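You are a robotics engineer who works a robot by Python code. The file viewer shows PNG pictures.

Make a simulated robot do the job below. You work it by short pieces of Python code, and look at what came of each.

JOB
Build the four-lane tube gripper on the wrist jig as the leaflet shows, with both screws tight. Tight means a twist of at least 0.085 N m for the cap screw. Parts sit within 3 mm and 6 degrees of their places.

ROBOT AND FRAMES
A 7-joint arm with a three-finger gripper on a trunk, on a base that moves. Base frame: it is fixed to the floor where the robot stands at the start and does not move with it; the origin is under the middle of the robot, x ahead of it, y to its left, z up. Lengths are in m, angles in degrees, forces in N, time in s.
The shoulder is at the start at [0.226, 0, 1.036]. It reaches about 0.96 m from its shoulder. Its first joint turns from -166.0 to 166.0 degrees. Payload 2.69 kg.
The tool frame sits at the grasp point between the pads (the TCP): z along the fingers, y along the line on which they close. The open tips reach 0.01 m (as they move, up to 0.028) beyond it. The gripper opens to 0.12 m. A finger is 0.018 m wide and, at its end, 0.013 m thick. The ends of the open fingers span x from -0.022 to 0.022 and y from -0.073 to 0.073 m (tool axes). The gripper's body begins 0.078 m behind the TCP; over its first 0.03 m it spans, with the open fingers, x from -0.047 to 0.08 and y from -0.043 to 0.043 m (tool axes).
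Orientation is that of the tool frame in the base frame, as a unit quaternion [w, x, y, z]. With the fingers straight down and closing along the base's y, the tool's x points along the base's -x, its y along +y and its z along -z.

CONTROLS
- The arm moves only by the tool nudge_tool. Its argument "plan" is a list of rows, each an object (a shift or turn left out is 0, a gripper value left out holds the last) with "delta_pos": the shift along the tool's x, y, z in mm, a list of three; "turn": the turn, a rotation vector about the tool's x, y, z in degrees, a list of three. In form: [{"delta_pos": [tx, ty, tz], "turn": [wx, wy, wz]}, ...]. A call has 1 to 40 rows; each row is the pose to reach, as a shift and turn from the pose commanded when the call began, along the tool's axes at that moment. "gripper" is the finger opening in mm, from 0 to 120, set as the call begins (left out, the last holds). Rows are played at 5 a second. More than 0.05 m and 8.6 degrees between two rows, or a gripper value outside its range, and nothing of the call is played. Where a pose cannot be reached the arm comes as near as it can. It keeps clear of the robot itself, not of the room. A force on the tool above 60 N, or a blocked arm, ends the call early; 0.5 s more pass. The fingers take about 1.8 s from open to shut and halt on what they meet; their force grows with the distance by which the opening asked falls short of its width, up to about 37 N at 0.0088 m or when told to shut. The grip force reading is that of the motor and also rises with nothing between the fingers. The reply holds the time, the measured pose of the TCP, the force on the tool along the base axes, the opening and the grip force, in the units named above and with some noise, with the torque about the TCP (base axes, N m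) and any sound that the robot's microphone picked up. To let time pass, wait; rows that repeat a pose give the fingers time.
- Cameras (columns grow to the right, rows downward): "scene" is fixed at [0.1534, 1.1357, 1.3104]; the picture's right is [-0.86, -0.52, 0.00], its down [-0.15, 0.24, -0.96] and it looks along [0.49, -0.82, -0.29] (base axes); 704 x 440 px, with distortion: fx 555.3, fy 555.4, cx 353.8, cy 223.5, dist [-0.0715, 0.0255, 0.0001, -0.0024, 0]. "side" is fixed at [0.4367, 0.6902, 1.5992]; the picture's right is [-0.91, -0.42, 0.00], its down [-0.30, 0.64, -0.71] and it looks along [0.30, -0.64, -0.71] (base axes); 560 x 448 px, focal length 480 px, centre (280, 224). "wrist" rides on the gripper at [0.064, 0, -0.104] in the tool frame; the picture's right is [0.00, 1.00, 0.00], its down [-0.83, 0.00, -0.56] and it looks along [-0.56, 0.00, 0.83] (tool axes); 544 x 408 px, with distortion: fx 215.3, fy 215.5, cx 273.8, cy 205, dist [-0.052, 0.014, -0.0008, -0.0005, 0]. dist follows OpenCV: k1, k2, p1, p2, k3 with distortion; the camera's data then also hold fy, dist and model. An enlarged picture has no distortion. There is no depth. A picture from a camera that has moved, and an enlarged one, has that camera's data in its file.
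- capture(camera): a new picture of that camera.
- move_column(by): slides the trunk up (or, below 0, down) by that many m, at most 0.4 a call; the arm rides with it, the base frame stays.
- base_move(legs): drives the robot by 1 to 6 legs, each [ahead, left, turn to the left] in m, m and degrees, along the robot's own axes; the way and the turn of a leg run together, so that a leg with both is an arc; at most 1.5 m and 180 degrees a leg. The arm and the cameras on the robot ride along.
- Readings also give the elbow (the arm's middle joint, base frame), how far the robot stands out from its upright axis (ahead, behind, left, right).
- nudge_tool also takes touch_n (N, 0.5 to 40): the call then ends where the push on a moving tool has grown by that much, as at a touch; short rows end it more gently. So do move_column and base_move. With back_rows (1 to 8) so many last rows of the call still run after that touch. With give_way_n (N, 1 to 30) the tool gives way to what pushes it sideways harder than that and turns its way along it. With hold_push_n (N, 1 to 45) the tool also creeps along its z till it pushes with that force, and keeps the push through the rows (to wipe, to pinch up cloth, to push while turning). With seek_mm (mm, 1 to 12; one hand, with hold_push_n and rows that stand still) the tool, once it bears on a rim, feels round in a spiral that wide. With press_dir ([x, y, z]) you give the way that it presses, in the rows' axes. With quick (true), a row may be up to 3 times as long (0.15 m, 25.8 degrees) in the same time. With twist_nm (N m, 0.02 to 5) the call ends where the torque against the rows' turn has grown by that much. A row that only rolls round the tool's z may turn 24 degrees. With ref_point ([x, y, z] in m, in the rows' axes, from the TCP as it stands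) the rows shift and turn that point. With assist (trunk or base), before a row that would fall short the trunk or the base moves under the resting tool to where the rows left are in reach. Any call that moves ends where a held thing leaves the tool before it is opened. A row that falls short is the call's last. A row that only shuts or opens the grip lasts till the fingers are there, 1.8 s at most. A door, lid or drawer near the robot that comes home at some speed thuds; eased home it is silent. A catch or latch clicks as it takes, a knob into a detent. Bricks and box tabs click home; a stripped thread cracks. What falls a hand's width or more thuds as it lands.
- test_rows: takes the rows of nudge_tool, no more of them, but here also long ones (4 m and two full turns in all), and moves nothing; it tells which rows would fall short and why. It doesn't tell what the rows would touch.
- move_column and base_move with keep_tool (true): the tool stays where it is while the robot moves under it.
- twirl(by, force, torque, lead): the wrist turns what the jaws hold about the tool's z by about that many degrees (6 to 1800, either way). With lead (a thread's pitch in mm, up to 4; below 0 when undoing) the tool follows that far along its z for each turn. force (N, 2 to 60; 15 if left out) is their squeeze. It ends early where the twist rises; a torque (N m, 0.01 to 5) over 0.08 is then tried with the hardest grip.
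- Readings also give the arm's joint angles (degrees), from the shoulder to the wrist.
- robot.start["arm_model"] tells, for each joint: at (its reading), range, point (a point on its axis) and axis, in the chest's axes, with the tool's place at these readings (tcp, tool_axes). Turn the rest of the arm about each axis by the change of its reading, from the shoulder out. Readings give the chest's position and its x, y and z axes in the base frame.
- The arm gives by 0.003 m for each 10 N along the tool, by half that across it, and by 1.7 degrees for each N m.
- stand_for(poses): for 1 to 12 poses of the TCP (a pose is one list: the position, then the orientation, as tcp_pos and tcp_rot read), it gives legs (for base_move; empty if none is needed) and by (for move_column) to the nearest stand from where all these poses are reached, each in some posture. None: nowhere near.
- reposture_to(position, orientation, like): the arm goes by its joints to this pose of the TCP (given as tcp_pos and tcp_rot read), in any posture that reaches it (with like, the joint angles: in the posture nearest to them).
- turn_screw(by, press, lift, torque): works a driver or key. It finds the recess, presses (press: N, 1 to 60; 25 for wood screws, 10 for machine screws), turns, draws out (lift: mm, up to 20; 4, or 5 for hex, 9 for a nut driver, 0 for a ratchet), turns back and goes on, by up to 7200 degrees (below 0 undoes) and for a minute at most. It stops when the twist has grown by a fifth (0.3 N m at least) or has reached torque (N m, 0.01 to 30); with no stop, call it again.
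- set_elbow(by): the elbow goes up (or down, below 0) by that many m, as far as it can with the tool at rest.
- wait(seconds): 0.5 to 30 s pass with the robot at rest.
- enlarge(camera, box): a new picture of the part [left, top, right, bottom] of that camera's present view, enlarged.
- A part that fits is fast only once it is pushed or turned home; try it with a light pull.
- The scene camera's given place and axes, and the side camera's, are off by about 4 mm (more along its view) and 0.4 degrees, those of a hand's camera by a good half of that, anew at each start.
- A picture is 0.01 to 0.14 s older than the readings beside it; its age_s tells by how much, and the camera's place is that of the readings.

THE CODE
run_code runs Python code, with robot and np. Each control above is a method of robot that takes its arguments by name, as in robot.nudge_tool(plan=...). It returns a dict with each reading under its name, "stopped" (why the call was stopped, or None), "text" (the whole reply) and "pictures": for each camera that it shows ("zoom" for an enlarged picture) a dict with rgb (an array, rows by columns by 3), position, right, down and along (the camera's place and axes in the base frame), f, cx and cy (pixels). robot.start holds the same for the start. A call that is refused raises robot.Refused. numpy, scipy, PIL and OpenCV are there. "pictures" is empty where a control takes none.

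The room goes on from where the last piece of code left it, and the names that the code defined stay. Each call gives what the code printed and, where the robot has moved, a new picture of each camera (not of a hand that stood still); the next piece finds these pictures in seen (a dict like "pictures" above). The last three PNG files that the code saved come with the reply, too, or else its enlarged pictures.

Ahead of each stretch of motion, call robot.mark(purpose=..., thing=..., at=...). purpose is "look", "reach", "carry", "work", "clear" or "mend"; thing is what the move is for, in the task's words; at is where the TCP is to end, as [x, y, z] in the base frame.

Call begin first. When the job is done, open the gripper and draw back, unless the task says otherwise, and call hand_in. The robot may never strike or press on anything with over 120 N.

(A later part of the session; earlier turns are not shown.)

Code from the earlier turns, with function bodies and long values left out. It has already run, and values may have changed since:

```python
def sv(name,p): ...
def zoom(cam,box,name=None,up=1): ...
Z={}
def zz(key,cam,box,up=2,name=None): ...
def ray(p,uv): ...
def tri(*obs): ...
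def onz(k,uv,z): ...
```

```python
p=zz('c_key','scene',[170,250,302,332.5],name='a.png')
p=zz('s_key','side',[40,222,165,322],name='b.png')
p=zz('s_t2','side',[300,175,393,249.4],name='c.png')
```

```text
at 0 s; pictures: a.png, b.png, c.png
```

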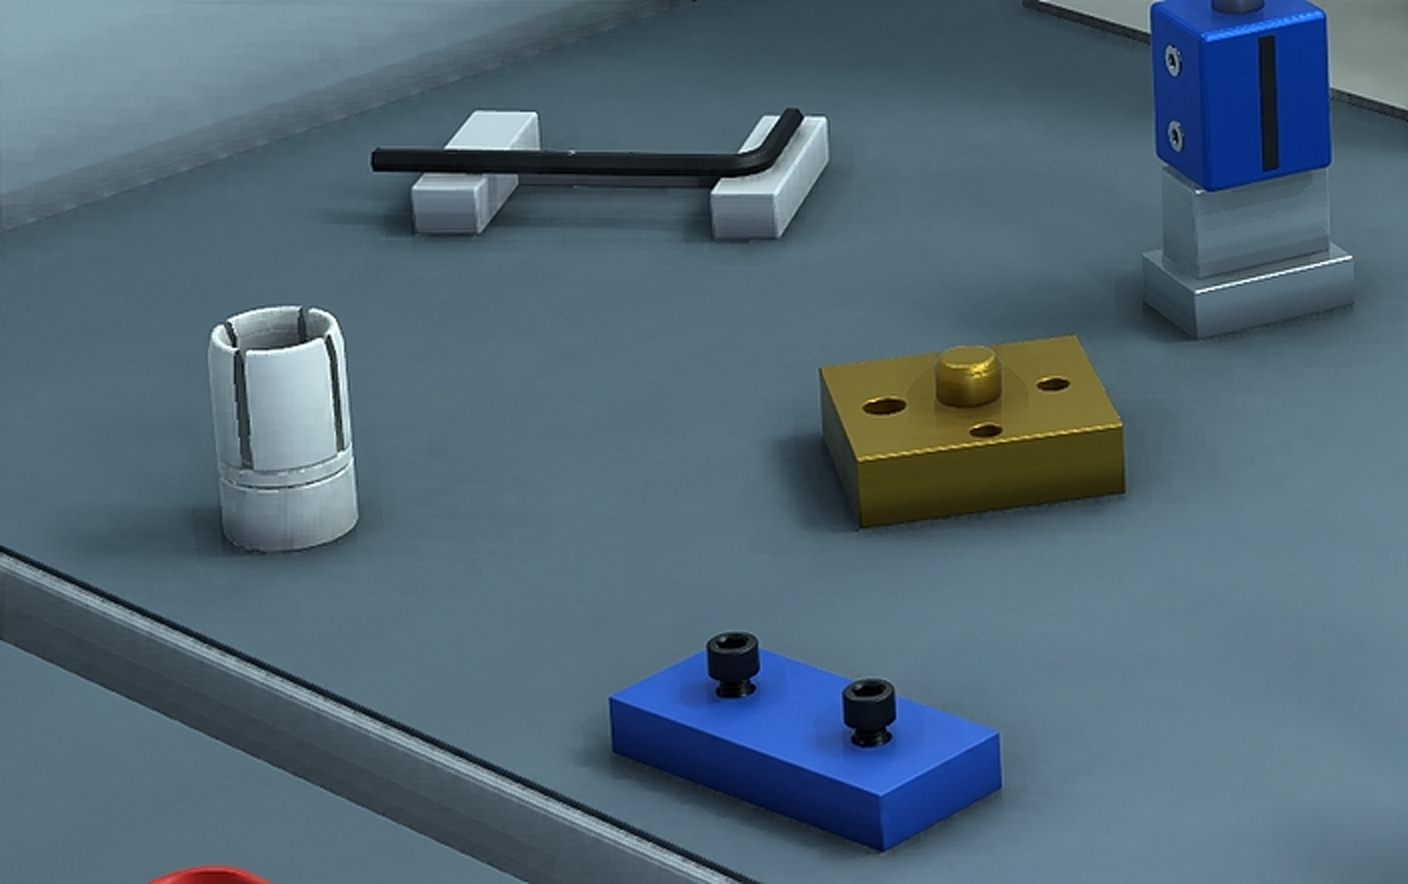

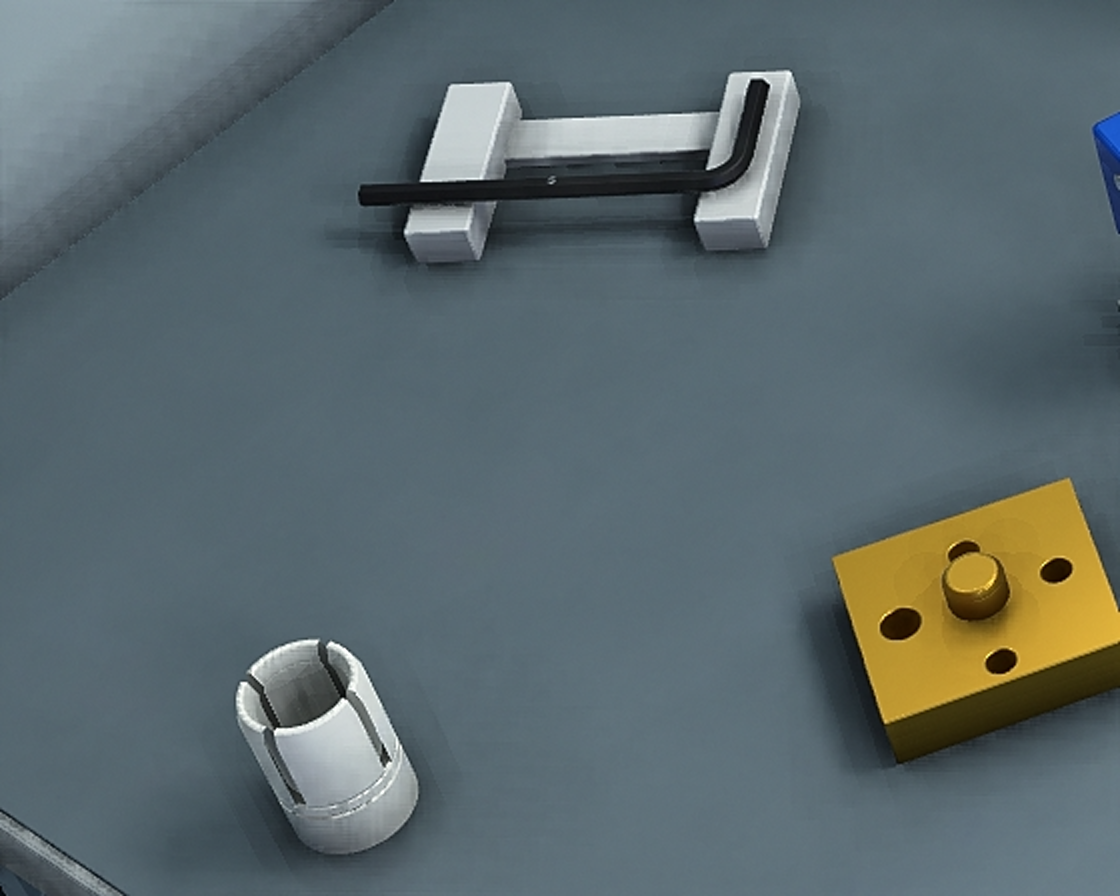

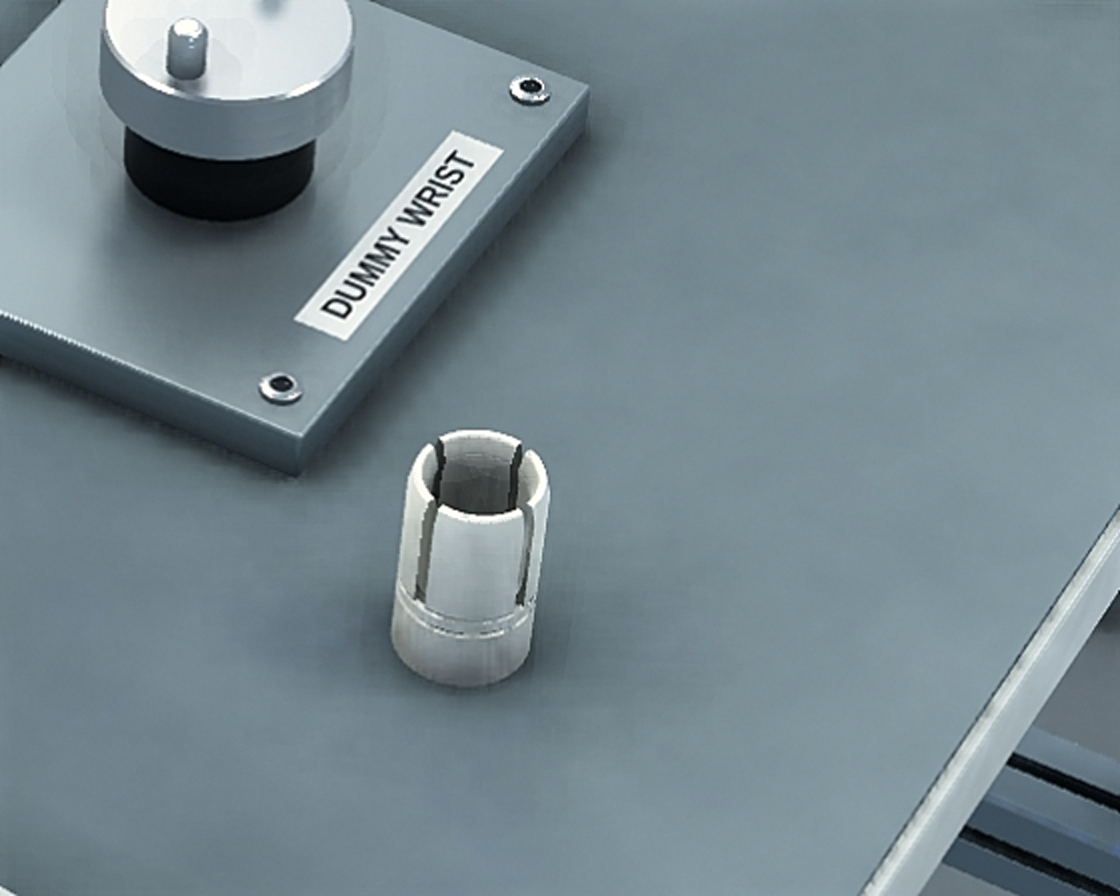

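```python
lib=r'''
import numpy as np, cv2
from scipy.spatial.transform import Rotation as Rot
from scipy.optimize import least_squares
def q2R(q): return Rot.from_quat([q[1],q[2],q[3],q[0]]).as_matrix()
def R2q(R):
    q=Rot.from_matrix(R).as_quat(); return [q[3],q[0],q[1],q[2]]
def Rz(a):
    a=np.radians(a);c,s=np.cos(a),np.sin(a);return np.array([[c,-s,0],[s,c,0],[0,0,1.]])
def camRT(p,P):
    R=np.stack([p['right'],p['down'],p['along']],1).astype(float)
    U,_,Vt=np.linalg.svd(R);R=U@Vt
    c=p['cam']
    t=np.array(p['position'],float)+R@np.array([P[c+'_t%d'%i] for i in range(3)])*1e-3
    R=R@Rot.from_rotvec(np.radians([P[c+'_r%d'%i] for i in range(3)])).as_matrix()
    g=p.get('grp')
    if g and g+'_t0' in P:
        t=t+np.array([P[g+'_t%d'%i] for i in range(3)])*1e-3
        R=Rot.from_rotvec(np.radians([P[g+'_r%d'%i] for i in range(3)])).as_matrix()@R
    return R,t
def proj(p,X,P,RT=None):
    R,t=RT if RT is not None else camRT(p,P)
    x=(np.asarray(X,float)-t)@R
    u=p['cx']+p['f']*x[...,0]/x[...,2]+P.get('du',0); v=p['cy']+p['f']*x[...,1]/x[...,2]+P.get('dv',0)
    up=p.get('up',1)
    return np.stack([(u+.5)*up-.5,(v+.5)*up-.5],-1)
def cray(p,uv,P):
    R,t=camRT(p,P);up=p.get('up',1)
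    u=(uv[0]+.5)/up-.5-P.get('du',0); v=(uv[1]+.5)/up-.5-P.get('dv',0)
    d=R@np.array([(u-p['cx'])/p['f'],(v-p['cy'])/p['f'],1]);return t,d/np.linalg.norm(d)
'''
open('lib.py','w').write(lib); exec(lib)
P={};SIG={}
def par(n,v,s=None):
    P[n]=float(v); SIG[n]=(float(v),s)
for c,(st,sr) in dict(scene=(4,.4),side=(4,.4),wrist=(2.2,.25)).items():
    for i in range(3):
        par(c+'_t%d'%i,0,st*(1.5 if i==2 else .8)); par(c+'_r%d'%i,0,sr*.8)
par('tz',800)
def obj(n,x,y,a): par(n+'_x',x);par(n+'_y',y);par(n+'_a',a)
def W(P,o,loc):
    return (Rz(P[o+'_a'])@np.asarray(loc,float).T).T*1e-3+np.array([P[o+'_x'],P[o+'_y'],P['tz']+P.get(o+'_z',0)])*1e-3
obj('jig',738,-186,-96);obj('blk',810,300,-137);obj('bar',650,30,-180);obj('hold',750,400,-180)
obj('blu',850,170,-130);obj('grn',620,300,-130);obj('yel',560,360,-90);obj('pur',600,-370,-130)
for n,v in dict(jL=67,jW=54,jH=10,jS=8,jSz=12,jP=18,jPz=60,jFz=47,bL=28,bW=22,bH=16,bS=15,bB=24,rL=110,rW=28,rH=22,rT=8,rP=7,hL=30,hW=15,hH=11,hS=13,hZ=22,fL=19,fW=12,fH=10,cH=72,tH=40).items(): par(n,v)
for i,v in enumerate([-90,-30,30,90]): par('lx%d'%i,v);par('ly%d'%i,8+2*i)
OBS=[]
def ob(o,expr,*kv,s=1.5):
    for k,uv in kv: OBS.append((o,expr,compile(expr,'','eval'),k,np.array(uv,float),s))
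ob('jig','(jL,-jW,jH)',('s_jig',(891,388)),('c_jig',(1025,440)),('w_jig',(341,187)))
ob('jig','(-jL,-jW,jH)',('s_jig',(601,738)),('c_jig',(735,592)))
ob('jig','(-jL,jW,jH)',('s_jig',(135,545)),('c_jig',(317,487)))
ob('jig','(jL,jW,jH)',('s_jig',(446,217)),('w_jig',(189,571)))
ob('jig','(-jL,-jW,0)',('s_jig',(599,779)),('c_jig',(734,638)),s=2.5)
ob('jig','(-jL,jW,0)',('s_jig',(135,586)),('c_jig',(317,531)),s=2.5)
ob('jig','(jL,-jW,0)',('s_jig',(886,427)),('c_jig',(1023,482)),('w_jig',(328,148)),s=2.5)
ob('jig','(-jP,0,jPz)',('s_jig',(489,328)),('c_jig',(640,276)),('w_jig',(766,643)),s=2.5)
ob('jig','(jP,0,jPz)',('s_jig',(574,233)),('c_jig',(723,238)),('w_jig',(572,626)),s=2.5)
ob('jig','(jL-jS,-jW+jS,jSz)',('s_jig',(830,386)),('c_jig',(968,430)),('w_jig',(379,237)))
ob('jig','(-jL+jS,-jW+jS,jSz)',('s_jig',(582,686)),('c_jig',(718,558)))
ob('jig','(-jL+jS,jW-jS,jSz)',('s_jig',(199,526)),('c_jig',(376,475)))
ob('jig','(jL-jS,jW-jS,jSz)',('s_jig',(461,245)),('w_jig',(245,553)))
ob('blk','(-bL,bW,bH)',('s_blk',(359,353)),('c_blk',(502,357)))
ob('blk','(bL,bW,bH)',('s_blk',(679,245)),('c_blk',(794,320)))
ob('blk','(bL,-bW,bH)',('s_blk',(758,461)),('c_blk',(846,421)))
ob('blk','(-bL,-bW,bH)',('s_blk',(430,575)),('c_blk',(547,461)))
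ob('blk','(-bL,-bW,0)',('s_blk',(449,629)),('c_blk',(550,538)))
ob('blk','(bL,-bW,0)',('s_blk',(773,515)),('c_blk',(849,497)))
ob('blk','(-jP,0,bH)',('s_blk',(451.5,441)),('c_blk',(576,400)))
ob('blk','(jP,0,bH)',('s_blk',(661,368.5)),('c_blk',(767,375)))
ob('blk','(0,-bS,bH)',('s_blk',(587,491.5)),('c_blk',(690.5,428)))
ob('blk','(0,0,bB)',('s_blk',(548,372)),('c_blk',(670,343)))
ob('bar','(-rL,-rW,rH)',('s_bar',(64,238)),('c_bar',(230,350)))
ob('bar','(-rL,rW,rH)',('s_bar',(215,100)),('c_bar',(415,278)))
ob('bar','(rL,rW,rH)',('s_bar',(1072,578)),('c_bar',(1371,592)))
ob('bar','(rL,-rW,rH)',('s_bar',(934,744)),('c_bar',(1196,685)))
ob('bar','(rL,-rW,rH-rT)',('s_bar',(931,771)),('c_bar',(1193,733)),s=2.5)
ob('bar','(0,0,rH)',('s_bar',(550.5,401.5)),('c_bar',(774.5,465)))
ob('bar','(0,-bS,rH)',('s_bar',(497.5,456)),('c_bar',(708,494.5)))
ob('bar','(0,bS,rH)',('s_bar',(586,363.5)),('c_bar',(819.5,445)))
for i,(a,b,c,d) in enumerate([((201,200),(388,308),(233,170),(427,293)),((414,331),(621,392),(459,287),(677,369)),((640,471),(870,482),(697,410),(941,448)),((879,619),(1137,577),(947,540),(1224,533))]):
    ob('bar','(lx%d,-ly%d,rH+rP)'%(i,i),('s_bar',a),('c_bar',b),s=2)
    ob('bar','(lx%d,ly%d,rH+rP)'%(i,i),('s_bar',c),('c_bar',d),s=2)
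ob('hold','(-hL,-hW,hH)',('s_scr',(269,432)),('c_key',(610,698)),('c_blk',(264,731)))
ob('hold','(hL,-hW,hH)',('s_scr',(638,638)),('c_key',(882,796)),('c_blk',(573,842)))
ob('hold','(hL,hW,hH)',('s_scr',(770,470)),('c_key',(999,733)),('c_blk',(706,771)))
ob('hold','(-hL,hW,hH)',('s_scr',(409,274)))
ob('hold','(hL,-hW,0)',('s_scr',(651,675)),('c_key',(884,851)))
ob('hold','(hL,hW,0)',('s_scr',(783,509)),('c_key',(1001,786)))
ob('hold','(-hS,0,hZ)',('s_scr',(413.5,365)),('c_blk',(403.5,668)))
ob('hold','(hS,0,hZ)',('s_scr',(599,466)),('c_blk',(558.5,722)))
# cylinders: local X along long side of the foot
ob('blu','(-fL,-fW,fH)',('s_blu',(180,652)),('c_blu',(326,633)))
ob('blu','(fL,-fW,fH)',('s_blu',(358,555)),('c_blu',(504,592)))
ob('blu','(-fL,fW,fH)',('s_blu',(107,570)),('c_blu',(265,590)))
ob('blu','(-fL,-fW,0)',('s_blu',(189,688)),('c_blu',(328,686)),s=2.5)
ob('blu','(0,0,cH)',('s_blu',(175,304)),('c_blu',(372,251)))
ob('grn','(-fL,-fW,fH)',('s_gy',(405,388)),('c_gy',(541,474)))
ob('grn','(fL,-fW,fH)',('s_gy',(598,339)))
ob('grn','(-fL,fW,fH)',('s_gy',(378,271)),('c_gy',(524,403)))
ob('grn','(0,0,cH)',('s_gy',(460,109)),('c_gy',(639,48)))
ob('yel','(-fL,-fW,fH)',('s_gy',(589,884)),('c_gy',(704,782)))
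ob('yel','(fL,-fW,fH)',('s_gy',(702,705)),('c_gy',(854,681)))
ob('yel','(-fL,fW,fH)',('s_gy',(463,814)),('c_gy',(567,732)))
ob('yel','(-fL,-fW,0)',('c_gy',(705,848)),s=2.5)
ob('yel','(0,0,cH)',('s_gy',(559,577)),('c_gy',(706,296)))
ob('pur','(-fL,-fW,fH)',('c_pur',(872,513)))
ob('pur','(fL,-fW,fH)',('c_pur',(1017,494)),('w_pur',(657,147)))
ob('pur','(-fL,fW,fH)',('c_pur',(810,478)))
ob('pur','(-fL,-fW,fH)',('w_pur',(846,284)))
ob('pur','(fL,fW,fH)',('w_pur',(541,259)))
ob('pur','(0,0,cH)',('c_pur',(935,200)),('w_pur',(718,577)),s=2)
for n,xy in dict(t1=(790,60),t2=(630,-110),t3=(650,-420),t4=(880,400)).items(): obj(n,*xy,0); SIG[n+'_a']=(0,1)
ob('t1','(0,0,tH)',('s_blu',(960,198)),('c_blu',(1116,349)),s=2)
ob('t2','(0,0,tH)',('s_t2',(479,476)),('c_pur',(221,641)),s=2)
ob('t3','(0,0,tH)',('w_pur',(264,680)),('c_pur',(783,256)),s=2)
ob('t4','(0,0,tH)',('s_key',(298,686)),('c_key',(275,329)),s=2)
def solve(free=None,verbose=True):
    names=free or list(P)
    def f(x):
        Q=dict(P);Q.update(zip(names,x));RT={}
        r=[]
        for o,e,c,k,uv,s in OBS:
            if k not in RT: RT[k]=camRT(Z[k],Q)
            r.extend((proj(Z[k],W(Q,o,eval(c,{},Q)),Q,RT[k])-uv)/s)
        for n in names:
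            m,s=SIG[n]
            if s: r.append((Q[n]-m)/s)
        return np.array(r)
    s=least_squares(f,[P[n] for n in names],loss='soft_l1',f_scale=2,x_scale='jac')
    P.update(zip(names,s.x))
    sd=dict(zip(names,np.sqrt(np.diag(np.linalg.pinv(s.jac.T@s.jac)))))
    r=s.fun[:2*len(OBS)].reshape(-1,2)
    print('rms',np.sqrt((r**2).mean()))
    for O,e in zip(OBS,r):
        if np.abs(e).max()>2.2: print('  big',O[0],O[1],O[3],e*O[5])
    if verbose: print('  '.join('%s=%.2f(%.2f)'%(n,P[n],sd[n]) for n in names))
    return sd
sd=solve()
```

```text
rms 1.1178260508592164
  big bar (0,bS,rH) s_bar [ 13.3902 -12.5902]
  big bar (0,bS,rH) c_bar [16.4721 -5.5511]
scene_t0=-1.31(2.43)  scene_r0=0.01(0.04)  scene_t1=0.71(1.99)  scene_r1=-0.12(0.11)  scene_t2=1.23(4.47)  scene_r2=-0.06(0.05)  side_t0=0.95(2.06)  side_r0=0.19(0.09)  side_t1=0.13(2.08)  side_r1=-0.01(0.10)  side_t2=0.07(3.48)  side_r2=-0.15(0.11)  wrist_t0=-0.07(1.74)  wrist_r0=0.05(0.12)  wrist_t1=0.08(1.60)  wrist_r1=-0.07(0.15)  wrist_t2=-0.96(2.49)  wrist_r2=-0.01(0.12)  tz=799.66(2.52)  jig_x=740.76(2.35)  jig_y=-187.90(1.99)  jig_a=-97.06(0.14)  blk_x=933.25(2.62)  blk_y=256.22(2.40)  blk_a=-129.67(0.19)  bar_x=676.30(2.09)  bar_y=62.90(1.95)  bar_a=-192.31(0.15)  hold_x=866.48(2.44)  hold_y=383.16(2.54)  hold_a=-183.36(0.17)  blu_x=938.61(2.65)  blu_y=153.60(2.28)  blu_a=-115.40(0.43)  grn_x=711.37(2.09)  grn_y=317.98(2.27)  grn_a=-138.60(0.42)  yel_x=648.15(2.00)  yel_y=393.22(2.36)  yel_a=-94.13(0.34)  pur_x=584.82(2.22)  pur_y=-362.70(1.97)  pur_a=-130.03(0.39)  jL=64.58(0.25)  jW=54.56(0.21)  jH=10.82(0.24)  jS=9.48(0.13)  jSz=13.29(0.25)  jP=18.02(0.13)  jPz=60.23(0.38)  jFz=557.66(0.00)  bL=27.79(0.12)  bW=25.61(0.17)  bH=15.37(0.19)  bS=19.10(0.30)  bB=24.59(0.30)  rL=117.75(0.44)  rW=27.75(0.18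)  rH=22.99(0.29)  rT=9.35(0.46)  rP=9.30(0.19)  hL=35.79(0.17)  hW=15.69(0.09)  hH=11.07(0.18)  hS=18.04(0.16)  hZ=21.40(0.24)  fL=19.82(0.10)  fW=13.73(0.09)  fH=11.23(0.20)  cH=83.25(0.37)  tH=43.50(0.39)  lx0=-94.49(0.44)  ly0=5.91(0.28)  lx1=-31.52(0.30)  ly1=8.44(0.28)  lx2=31.42(0.29)  ly2=10.97(0.28)  lx3=94.41(0.42)  ly3=13.51(0.27)  t1_x=841.33(2.47)  t1_y=31.82(2.13)  t1_a=-0.00(1.00)  t2_x=649.33(2.15)  t2_y=-88.30(1.97)  t2_a=0.00(1.00)  t3_x=641.46(2.43)  t3_y=-430.49(2.16)  t3_a=0.00(1.00)  t4_x=1034.15(3.00)  t4_y=354.02(2.71)  t4_a=0.00(1.00)
at 0 s; pictures: none, as the robot has not moved
```

```python
par('bS2',14);par('rS',19);par('rS2',14);par('bS2x',0);par('rS2x',0)
OBS[:]=[o for o in OBS if not(o[0]=='bar' and 'bS' in o[1])]
ob('bar','(0,-rS,rH)',('s_bar',(497.5,456)),('c_bar',(708,494.5)))
ob('bar','(rS2x,rS2,rH)',('s_bar',(586,363.5)),('c_bar',(819.5,445)))
ob('blk','(bS2x,bS2,bH)',('s_blk',(537,345)))
del P['jFz']
sd=solve()
print(robot.start['text'])
```

```text
rms 0.43331461663979237
scene_t0=-1.32(2.43)  scene_r0=0.01(0.04)  scene_t1=0.73(1.99)  scene_r1=-0.13(0.11)  scene_t2=1.16(4.47)  scene_r2=-0.06(0.05)  side_t0=1.02(2.06)  side_r0=0.19(0.09)  side_t1=0.10(2.08)  side_r1=-0.02(0.10)  side_t2=0.05(3.48)  side_r2=-0.14(0.11)  wrist_t0=-0.06(1.74)  wrist_r0=0.05(0.12)  wrist_t1=0.09(1.60)  wrist_r1=-0.07(0.15)  wrist_t2=-0.91(2.49)  wrist_r2=-0.01(0.12)  tz=799.59(2.52)  jig_x=740.84(2.35)  jig_y=-187.92(1.99)  jig_a=-97.06(0.14)  blk_x=933.40(2.62)  blk_y=256.17(2.40)  blk_a=-129.68(0.19)  bar_x=676.22(2.09)  bar_y=62.78(1.94)  bar_a=-192.33(0.15)  hold_x=866.60(2.44)  hold_y=383.15(2.54)  hold_a=-183.36(0.17)  blu_x=938.72(2.65)  blu_y=153.56(2.28)  blu_a=-115.41(0.43)  grn_x=711.45(2.09)  grn_y=317.97(2.27)  grn_a=-138.61(0.42)  yel_x=648.23(2.00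)  yel_y=393.22(2.36)  yel_a=-94.14(0.34)  pur_x=584.87(2.22)  pur_y=-362.71(1.97)  pur_a=-130.04(0.39)  jL=64.58(0.25)  jW=54.56(0.21)  jH=10.83(0.24)  jS=9.48(0.13)  jSz=13.30(0.25)  jP=18.02(0.13)  jPz=60.25(0.38)  bL=27.80(0.13)  bW=25.63(0.17)  bH=15.42(0.19)  bS=19.83(0.32)  bB=24.57(0.30)  rL=117.73(0.44)  rW=27.78(0.18)  rH=23.20(0.28)  rT=9.56(0.46)  rP=9.00(0.19)  hL=35.80(0.17)  hW=15.70(0.09)  hH=11.08(0.18)  hS=18.04(0.16)  hZ=21.41(0.24)  fL=19.83(0.10)  fW=13.73(0.09)  fH=11.24(0.20)  cH=83.26(0.37)  tH=43.51(0.39)  lx0=-94.75(0.44)  ly0=5.91(0.28)  lx1=-31.75(0.29)  ly1=8.44(0.28)  lx2=31.21(0.29)  ly2=10.98(0.27)  lx3=94.23(0.42)  ly3=13.51(0.27)  t1_x=841.42(2.47)  t1_y=31.79(2.13)  t1_a=0.00(1.00)  t2_x=649.39(2.15)  t2_y=-88.31(1.97)  t2_a=0.00(1.00)  t3_x=641.51(2.43)  t3_y=-430.51(2.16)  t3_a=0.00(1.00)  t4_x=1034.31(3.00)  t4_y=353.99(2.71)  t4_a=0.00(1.00)  bS2=14.28(0.36)  rS=20.12(0.32)  rS2=13.96(0.37)  bS2x=0.09(0.26)  rS2x=-0.27(0.31)
t: 0.0
tcp_pos: [0.4181, -0.3861, 1.0407]
tcp_rot: [0.0, 0.001, 1.0, 0.0]
wrist_force: [-0.2, -0.5, 0.1]
torque: [0.0, 0.02, 0.02]
opening: 0.1199
gripper_force: 0.0
joint angles: [11.1, 99.5, 60.5, 105.3, -108.5, -115.2, -123.1]
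elbow: [0.5648, -0.0986, 1.1115]
trunk travel left (down, up): [-0.613, 0.0]
robot x, y, heading: [0.0003, 0.0019, 0.3]
stands out: [0.632, 0.306, 0.306, 0.467]
chest position: [0.1259, -0.0006, 1.037]
chest axes: [[1.0, 0.0, 0.0], [0.0, 1.0, 0.0], [0.0, 0.0, 1.0]]
at 0 s; pictures: none, as the robot has not moved
```

```python
def rawray(cam,uv,pics=None):
    p=dict((pics or robot.start['pictures'])[cam]);p['cam']=cam
    K=np.array([[p['f'],0,p['cx']],[0,p.get('fy',p['f']),p['cy']],[0,0,1]])
    n=cv2.undistortPoints(np.array([[uv]],float),K,np.array(p.get('dist',np.zeros(5)),float))[0,0]
    R,t=camRT(p,P);d=R@np.array([n[0],n[1],1]);return t,d/np.linalg.norm(d)
def trirays(*rs):
    A=np.zeros((3,3));b=np.zeros(3)
    for o,d in rs: M=np.eye(3)-np.outer(d,d);A+=M;b+=M@o
    return np.linalg.solve(A,b)
def rz(r,z): return r[0]+r[1]*(z-r[0][2])/r[1][2]
for n,a,b in [('leaf TL',(272,156),(136,112)),('leaf TR',(370,139),(252,38)),('leaf BL',(316,264),(207,227)),('leaf BR',(407,227),(299,139))]:
    print(n,trirays(rawray('scene',a),rawray('side',b)))
for n,a in [('near left',(331,372)),('near right',(557,224)),('far left',(133,285)),('far right',(402,194))]:
    print(n,rz(rawray('scene',a),.8))
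for a in [(515,428),(400,381)]: print('leg',rz(rawray('scene',a),0))
print('key',trirays(cray(Z['s_key'],(360,195),P),cray(Z['c_key'],(373,160),P)),trirays(cray(Z['s_key'],(760,85),P),cray(Z['c_key'],(794,114),P)))
R0=np.diag([-1.,1,-1])
def RT_(psi): return Rz(psi)@R0
def pose(x,y,z,psi): return [x,y,z]+[float(v) for v in R2q(RT_(psi))]
ps=[pose(.741,-.188,.9,83),pose(.741,-.188,1.05,83),pose(.933,.256,.83,50),pose(.676,.063,.84,-12),pose(.885,.383,.84,0),pose(.939,.154,.88,0),pose(.648,.393,.88,0),pose(.585,-.363,.88,0),pose(.649,-.088,.85,0),pose(.642,-.43,.85,0),pose(1.034,.354,.85,0),pose(1.034,.354,.95,0)]
print(robot.stand_for(poses=ps))
```

```text
leaf TL [1.0693 0.0341 1.0684]
leaf TR [ 1.0221 -0.3915  1.0646]
leaf BL [0.9282 0.0441 0.8031]
leaf BR [ 0.8771 -0.3799  0.7999]
near left [0.6163 0.4487 0.8   ]
near right [ 0.4747 -0.6624  0.8   ]
far left [1.2218 0.3783 0.8   ]
far right [ 1.0885 -0.7685  0.8   ]
leg [ 0.5377 -0.6555  0.    ]
leg [ 1.0507 -0.7219  0.    ]
key [1.1494 0.2177 0.8132] [1.0825 0.1453 0.8147]
{'stopped': None, 'text': 'legs: [[0.225, 0.15, 0.0]]\nby: -0.1', 'legs': [[0.225, 0.15, 0.0]], 'by': -0.1, 'pictures': {}}
at 0 s; pictures: scene, wrist, side
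```

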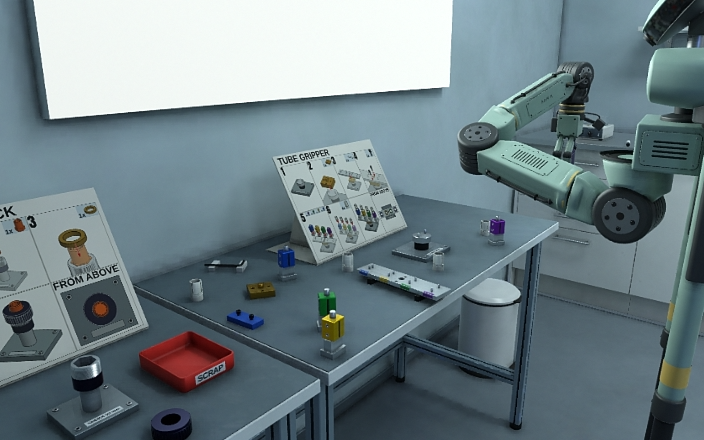

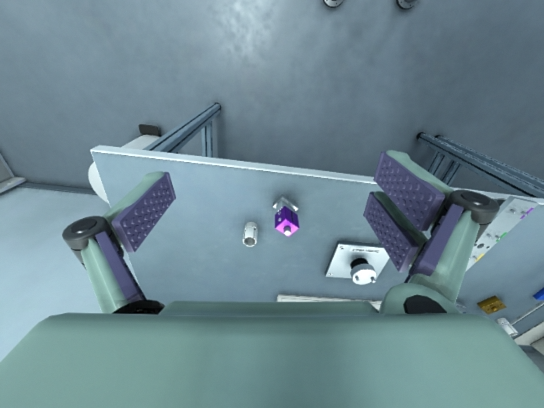

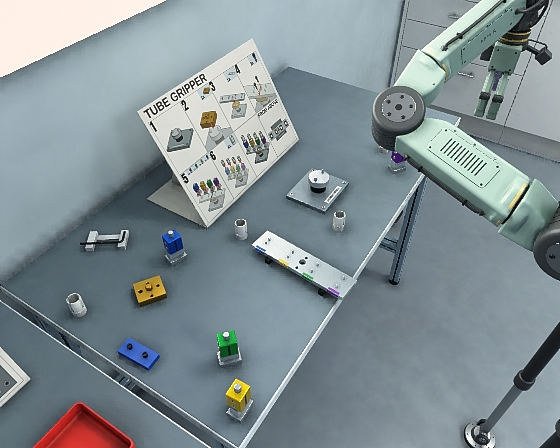

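```python
AM=robot.start['arm_model']
q0=np.array(AM['at']);PT=np.array(AM['point']);AX=np.array(AM['axis']);AX/=np.linalg.norm(AX,axis=1)[:,None];RG=np.array(AM['range'])
T0R=np.array(AM['tool_axes']).T;T0p=np.array(AM['tcp'])
def fk(q):
    R=np.eye(3);t=np.zeros(3);pts=[];axs=[]
    for i in range(7):
        pts.append(R@PT[i]+t);axs.append(R@AX[i])
        Ri=Rot.from_rotvec(AX[i]*np.radians(q[i]-q0[i])).as_matrix()
        t=R@(PT[i]-Ri@PT[i])+t;R=R@Ri
    return R@T0p+t,R@T0R,np.array(pts),np.array(axs)
def ikstep(q,p,R,n=8,k=0.0):
    q=np.array(q,float)
    for it in range(n):
        tp,tR,pts,axs=fk(q)
        e=np.r_[p-tp,0.3*Rot.from_matrix(R@tR.T).as_rotvec()]
        J=np.vstack([np.cross(axs,tp-pts).T,0.3*axs.T])
        Ji=J.T@np.linalg.inv(J@J.T+1e-5*np.eye(6))
        m=(q-RG.mean(1))/((RG[:,1]-RG[:,0])/2)
        dq=Ji@e+(np.eye(7)-Ji@J)@(-k*m**7)
        q=np.clip(q+np.degrees(dq),RG[:,0],RG[:,1])
    tp,tR,pts,axs=fk(q)
    return q,np.linalg.norm(p-tp),pts
def simpath(base,q,wps,k=0.05,pr=True):
    ch=np.array([base[0],base[1],0])+Rz(base[2])@np.array([.1259,0,1.037+base[3]])
    tp,tR,_,_=fk(q);cur=np.r_[Rz(base[2])@tp+ch,np.degrees(np.arctan2(-(Rz(base[2])@tR)[1,0],-(Rz(base[2])@tR)[0,0]))]
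    for nm,w in wps:
        w=np.array(w,float);n=int(max(np.linalg.norm(w[:3]-cur[:3])/.04,abs(w[3]-cur[3])/8))+1;mm=999;me=0
        for s in np.linspace(0,1,n+1)[1:]:
            c=cur+(w-cur)*s
            q,e,pts=ikstep(q,Rz(-base[2])@(c[:3]-ch),Rz(-base[2])@RT_(c[3]),4,k);me=max(me,e)
            mm=min(mm,np.min(np.minimum(q-RG[:,0],RG[:,1]-q)))
        cur=w
        if pr: print('%-6s'%nm,np.round(q).astype(int),'err %.3f marg %.0f'%(me,mm),'elbow',Rz(base[2])@pts[3]+ch)
    return q
seq=[('blk',(.933,.256,.83,-39.7)),('jig',(.741,-.188,.88,-7)),('bar',(.676,.063,.84,-12.3)),('jig',(.741,-.188,.89,83)),('scr',(.885,.383,.84,0)),('jig',(.741,-.188,.9,0)),
('blu',(.939,.154,.88,0)),('jigb',(.752,-.094,.98,-7)),('yel',(.648,.393,.88,0)),('jig',(.741,-.188,.98,-7)),('pur',(.585,-.363,.88,0)),('jigp',(.73,-.28,.98,-7)),('t4',(1.034,.354,.85,0)),('jigb',(.752,-.094,1.03,-7)),('t2',(.649,-.088,.85,0)),('t3',(.642,-.43,.85,0)),('jigp',(.73,-.28,1.03,-7))]
for base in [(0.2,0.12,0,0),(0.2,0.2,0,0)]:
    print(base);simpath(base,q0,seq)
```

```text
(0.2, 0.12, 0, 0)
blk    [-64  91  87  98 -91 -93   6] err 0.000 marg 2 elbow [0.6154 0.4281 1.0447]
jig    [ -14  103   86  115 -103  -88  -94] err 0.000 marg 21 elbow [0.7746 0.1722 1.1181]
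bar    [-63  96  83 147 -99 -88 -75] err 0.014 marg 0 elbow [0.6216 0.4209 1.082 ]
jig    [ -15  114   92  114 -112  -78 -172] err 0.002 marg 0 elbow [0.7527 0.1687 1.1844]
scr    [-78  95  89  97 -95 -90 -19] err 0.000 marg 0 elbow [0.5324 0.4641 1.0699]
jig    [ -14  106   85  114 -106  -88 -100] err 0.000 marg 18 elbow [0.7697 0.1726 1.1364]
blu    [-54  98  86  99 -99 -93 -46] err 0.000 marg 20 elbow [0.6633 0.3872 1.0927]
jigb   [ -31  110   73  118 -116  -95  -84] err 0.000 marg 14 elbow [0.729  0.2644 1.1717]
yel    [-116   91   77  131 -100 -100  -16] err 0.000 marg 5 elbow [0.2982 0.4582 1.05  ]
jig    [ -15  113   79  109 -116  -92  -90] err 0.000 marg 3 elbow [0.7519 0.1723 1.1849]
pur    [  21  105   91  101 -105  -86 -121] err 0.000 marg 12 elbow [ 0.7388 -0.0359  1.13  ]
jigp   [   2  108   80   96 -109  -98  -94] err 0.000 marg 16 elbow [0.765  0.0749 1.1546]
t4     [-52  95  90  62 -94 -92 -10] err 0.000 marg 17 elbow [0.6737 0.3818 1.0678]
jigb   [ -32  115   69  114 -121  -98  -82] err 0.000 marg 9 elbow [0.717  0.2601 1.1999]
t2     [ -29  104   85  141 -103  -82 -112] err 0.000 marg 6 elbow [0.7482 0.2574 1.1271]
t3     [  28   99   94   81 -100  -88 -109] err 0.000 marg 11 elbow [ 0.7238 -0.0777  1.0922]
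jigp   [   3  111   76   92 -112 -103  -93] err 0.000 marg 12 elbow [0.757  0.0689 1.1735]
(0.2, 0.2, 0, 0)
blk    [-57  91  86 101 -91 -93  -5] err 0.000 marg 2 elbow [0.6518 0.4825 1.0427]
jig    [  -1  101   88  102 -102  -90  -95] err 0.000 marg 22 elbow [0.7791 0.1717 1.1098]
bar    [-44  98  84 144 -99 -87 -88] err 0.000 marg 3 elbow [0.7059 0.4233 1.0881]
jig    [  -1  113   96  102 -111  -80 -172] err 0.000 marg 0 elbow [0.7597 0.1701 1.1732]
scr    [-74  96  89 105 -96 -90 -30] err 0.000 marg 0 elbow [0.5567 0.5352 1.0743]
jig    [  -1  104   87  102 -105  -90 -101] err 0.000 marg 20 elbow [0.7749 0.1721 1.128 ]
blu    [-45  99  86  99 -99 -92 -55] err 0.000 marg 20 elbow [0.702  0.4266 1.0947]
jigb   [ -17  110   76  109 -113  -95  -89] err 0.000 marg 14 elbow [0.7572 0.2645 1.1671]
yel    [-111   89   74  141 -102 -101  -32] err 0.000 marg 1 elbow [0.33   0.5488 1.0412]
jig    [  -1  111   82   97 -112  -95  -91] err 0.001 marg 0 elbow [0.7602 0.1707 1.1721]
pur    [  33  103   93   82 -103  -89 -114] err 0.000 marg 14 elbow [ 0.702  -0.0207  1.1142]
jigp   [  15  108   84   80 -107  -99  -91] err 0.000 marg 16 elbow [0.7457 0.0757 1.1516]
t4     [-50  95  90  70 -95 -92 -21] err 0.000 marg 17 elbow [0.6854 0.4498 1.0707]
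jigb   [ -17  114   73  105 -118  -99  -87] err 0.000 marg 10 elbow [0.7457 0.2607 1.1947]
t2     [ -14  103   88  130 -102  -83 -116] err 0.000 marg 12 elbow [0.7744 0.2495 1.1203]
t3     [ 43  97  95  56 -99 -90 -99] err 0.000 marg 21 elbow [ 0.6641 -0.069   1.0792]
jigp   [  17  111   81   76 -109 -103  -89] err 0.000 marg 12 elbow [0.7352 0.0694 1.1717]
at 0 s; pictures: none, as the robot has not moved
```

```python
seq=[('blk',(.933,.256,.83,-129.7)),('jig',(.741,-.188,.88,-97)),('bar',(.676,.063,.84,-192.3)),('jig',(.741,-.188,.89,-97)),('scr',(.885,.383,.84,-97)),('jig',(.741,-.188,.9,-97)),
('blu',(.939,.154,.88,-115)),('jigb',(.752,-.094,.98,-97)),('yel',(.648,.393,.88,-94)),('jig',(.741,-.188,.98,-97)),('pur',(.585,-.363,.88,-130)),('jigp',(.73,-.28,.98,-97)),('t4',(1.034,.354,.85,-97)),('jigb',(.752,-.094,1.03,-97)),('t2',(.649,-.088,.85,-97)),('t3',(.642,-.43,.85,-97)),('jigp',(.73,-.28,1.03,-97))]
simpath((.165,.16,0,0),q0,seq)
LOG=[]
def rep(r,full=False):
    global last
    last=r;LOG.append({k:v for k,v in r.items() if k!='pictures'})
    R=q2R(r['tcp_rot']);psi=np.degrees(np.arctan2(-R[1,0],-R[0,0]))
    if full: print(r['text'])
    else:
        print('t',r['t'],'pos',np.array(r['tcp_pos']),'psi %.2f'%psi,'zaxis',R[:,2],'F',r['wrist_force'],'T',r['torque'],'open',r['opening'],'gf',r['gripper_force'],'stopped',r['stopped'],'\n  q',r['joint angles'],'elbow',r['elbow'])
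        known=('t:','tcp_','wrist_force','torque:','opening','gripper_force','joint angles','elbow','trunk travel','robot x','stands out','chest')
        for l in r['text'].split('\n'):
            if not l.startswith(known): print('  >>',l)
    return r
robot.mark(purpose='reach',thing='adapter block',at=[0.933,0.256,0.83])
r=rep(robot.base_move(legs=[[0.165,0.16,0]]),True)
```

```text
blk    [-56  90  86  92 -90 -94  94] err 0.000 marg 2 elbow [0.6217 0.4385 1.0402]
jig    [  -8  101   87  104 -101  -90    1] err 0.000 marg 21 elbow [0.7454 0.1737 1.1079]
bar    [-52  94  84 142 -97 -91 103] err 0.000 marg 5 elbow [0.6381 0.4226 1.0655]
jig    [  -8  105   88  103 -105  -88    2] err 0.000 marg 8 elbow [0.7407 0.1738 1.1283]
scr    [-71  96  90  94 -96 -90  75] err 0.000 marg 20 elbow [0.5389 0.4882 1.0726]
jig    [  -8  104   87  103 -105  -90    2] err 0.000 marg 20 elbow [0.7409 0.1737 1.1276]
blu    [-46  98  87  91 -98 -93  69] err 0.000 marg 21 elbow [0.6654 0.3894 1.0906]
jigb   [ -24  111   77  109 -114  -95    8] err 0.000 marg 13 elbow [0.7107 0.2627 1.1713]
yel    [-108   92   77  132 -100  -98   69] err 0.000 marg 8 elbow [0.3113 0.5122 1.0581]
jig    [  -8  111   82   98 -112  -95    4] err 0.000 marg 7 elbow [0.726  0.171  1.1729]
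pur    [  25  101   90   89 -101  -90   16] err 0.000 marg 14 elbow [ 0.6972 -0.0191  1.1074]
jigp   [   8  108   84   84 -108  -98    3] err 0.000 marg 16 elbow [0.7227 0.0766 1.1547]
t4     [-44  95  91  54 -95 -92  87] err 0.000 marg 16 elbow [0.6738 0.3833 1.068 ]
jigb   [ -23  114   73  104 -118  -99   10] err 0.000 marg 10 elbow [0.7019 0.2572 1.1941]
t2     [ -23  102   87  131 -101  -84  -11] err 0.000 marg 12 elbow [0.7287 0.2637 1.1143]
t3     [ 34  98  94  66 -98 -90  -3] err 0.000 marg 21 elbow [ 0.6672 -0.0691  1.082 ]
jigp   [  10  111   80   79 -109 -103    4] err 0.000 marg 12 elbow [0.714  0.0692 1.172 ]
t: 2.0
tcp_pos: [0.5829, -0.2252, 1.0403]
tcp_rot: [0.0, 0.001, 1.0, 0.0]
wrist_force: [0.5, 0.1, -0.3]
torque: [-0.01, 0.0, -0.01]
opening: 0.1199
gripper_force: 0.1
joint angles: [11.1, 99.5, 60.5, 105.3, -108.5, -115.2, -123.1]
elbow: [0.7308, 0.061, 1.1139]
trunk travel left (down, up): [-0.613, 0.0]
robot x, y, heading: [0.1635, 0.1559, 0.1]
stands out: [0.632, 0.306, 0.306, 0.467]
chest position: [0.289, 0.1587, 1.0368]
chest axes: [[1.0, -0.0001, 0.0002], [0.0001, 1.0, 0.0002], [-0.0002, -0.0002, 1.0]]
at 2 s; pictures: scene, wrist, side
```

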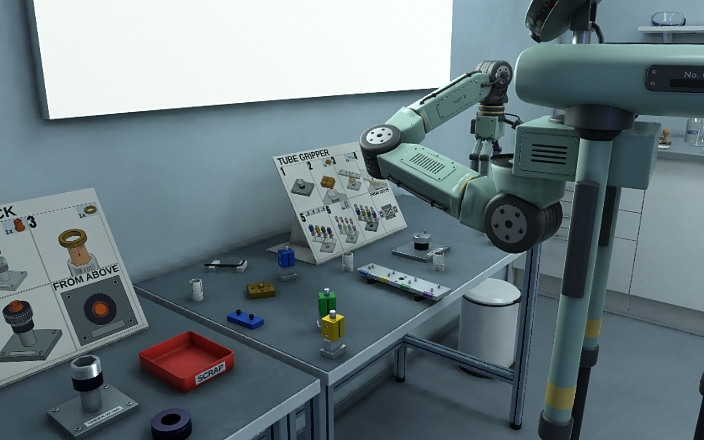

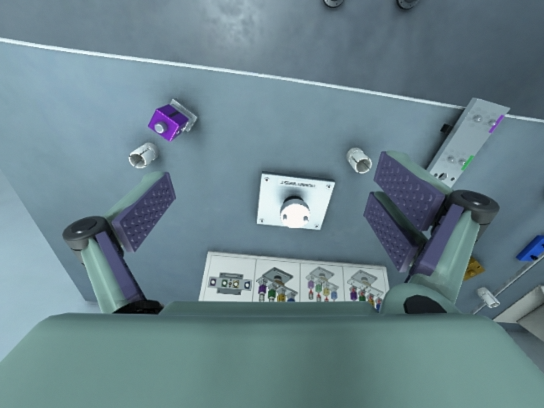

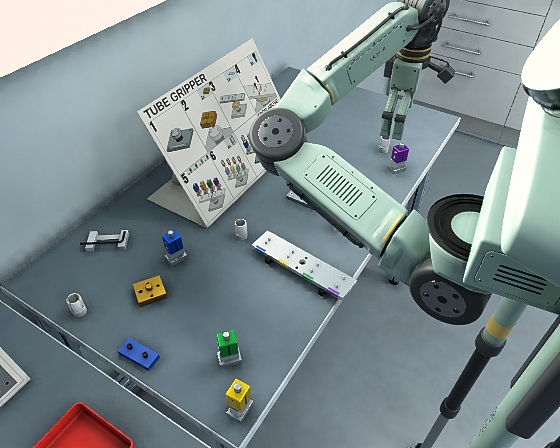

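```python
p=zz('w1_jig','wrist',[251,166,341,234],name='a.png')
p=zz('w1_leaf','wrist',[195,250,285,305],name='b.png')
p=zz('w1_pur','wrist',[118,95,218,170],name='c.png')
print(Z['w1_jig']['position'],seen['wrist']['position'])
for i in range(4):
    c=robot.capture(camera='wrist');print(c.get('tcp_pos'),c['pictures']['wrist']['position'],c['pictures']['wrist']['along'],c['text'][:80])
```

```text
[ 0.5204 -0.2242  1.1442] [ 0.5204 -0.2242  1.1442]
None [ 0.5204 -0.2242  1.1442] [ 0.554   0.0024 -0.8325] taken
None [ 0.5204 -0.2242  1.1442] [ 0.554   0.0024 -0.8325] taken
None [ 0.5204 -0.2242  1.1442] [ 0.554   0.0024 -0.8325] taken
None [ 0.5204 -0.2242  1.1442] [ 0.554   0.0024 -0.8325] taken
at 2 s; pictures: a.png, b.png, c.png
```

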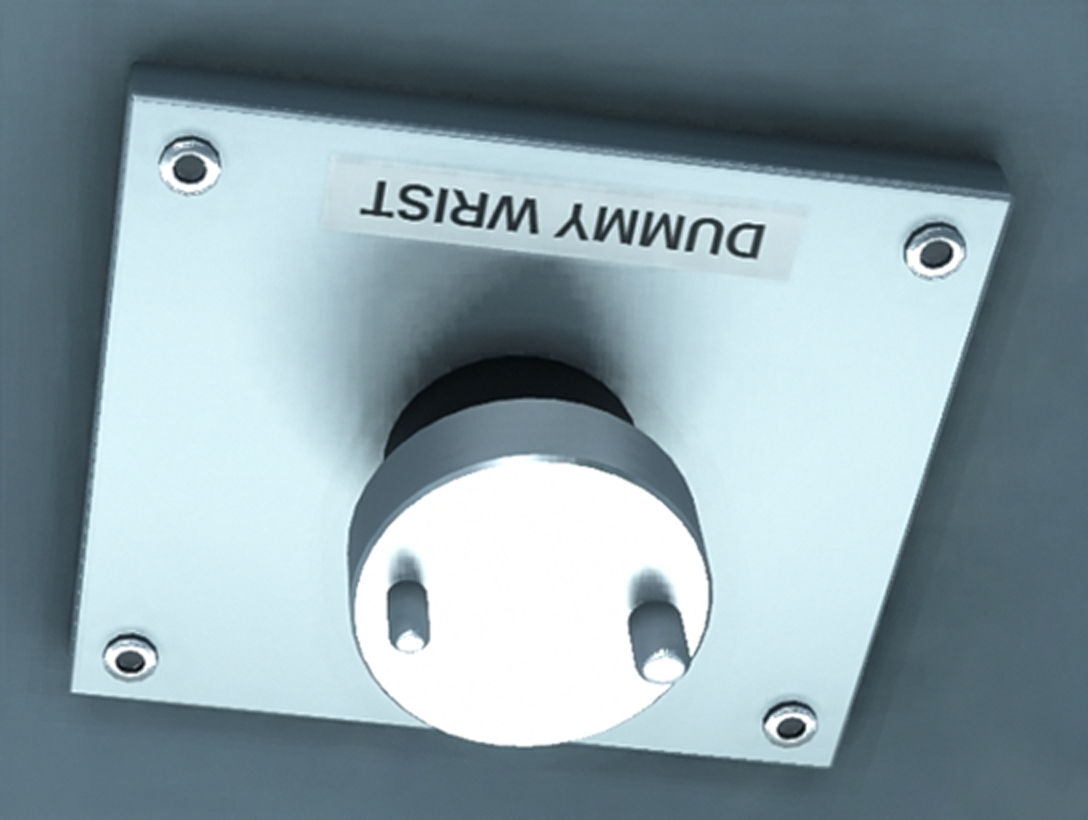

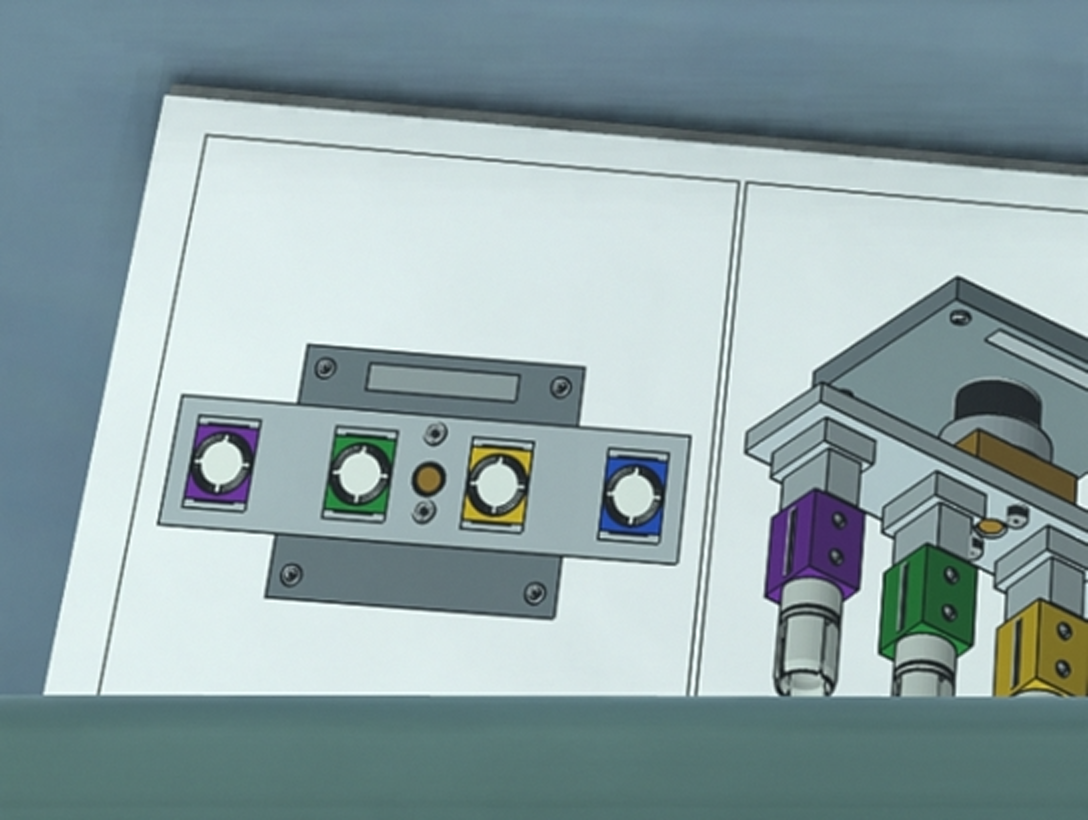

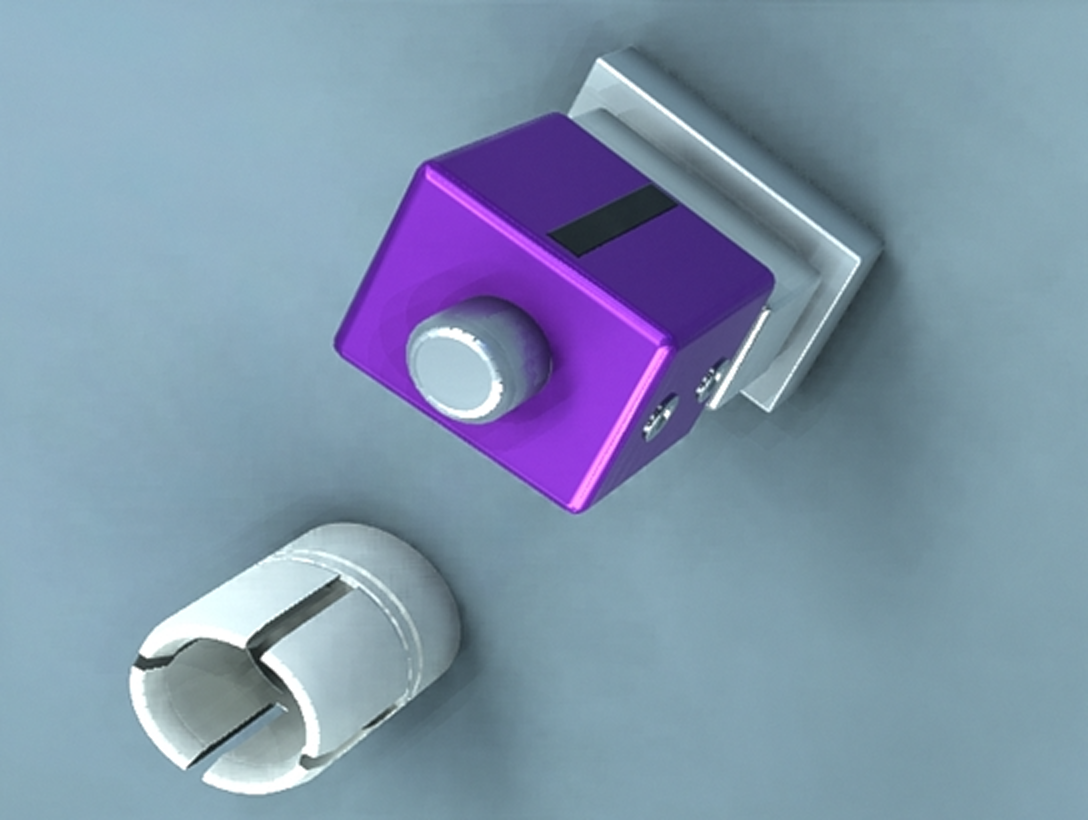

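```python
p=zz('w1_bar','wrist',[415,90,535,180],name='a.png')
p=zz('w1_t2','wrist',[330,130,420,198],name='b.png')
p=zz('s1_hand','side',[335,35,475,147],name='c.png')
```

```text
at 2 s; pictures: a.png, b.png, c.png
```

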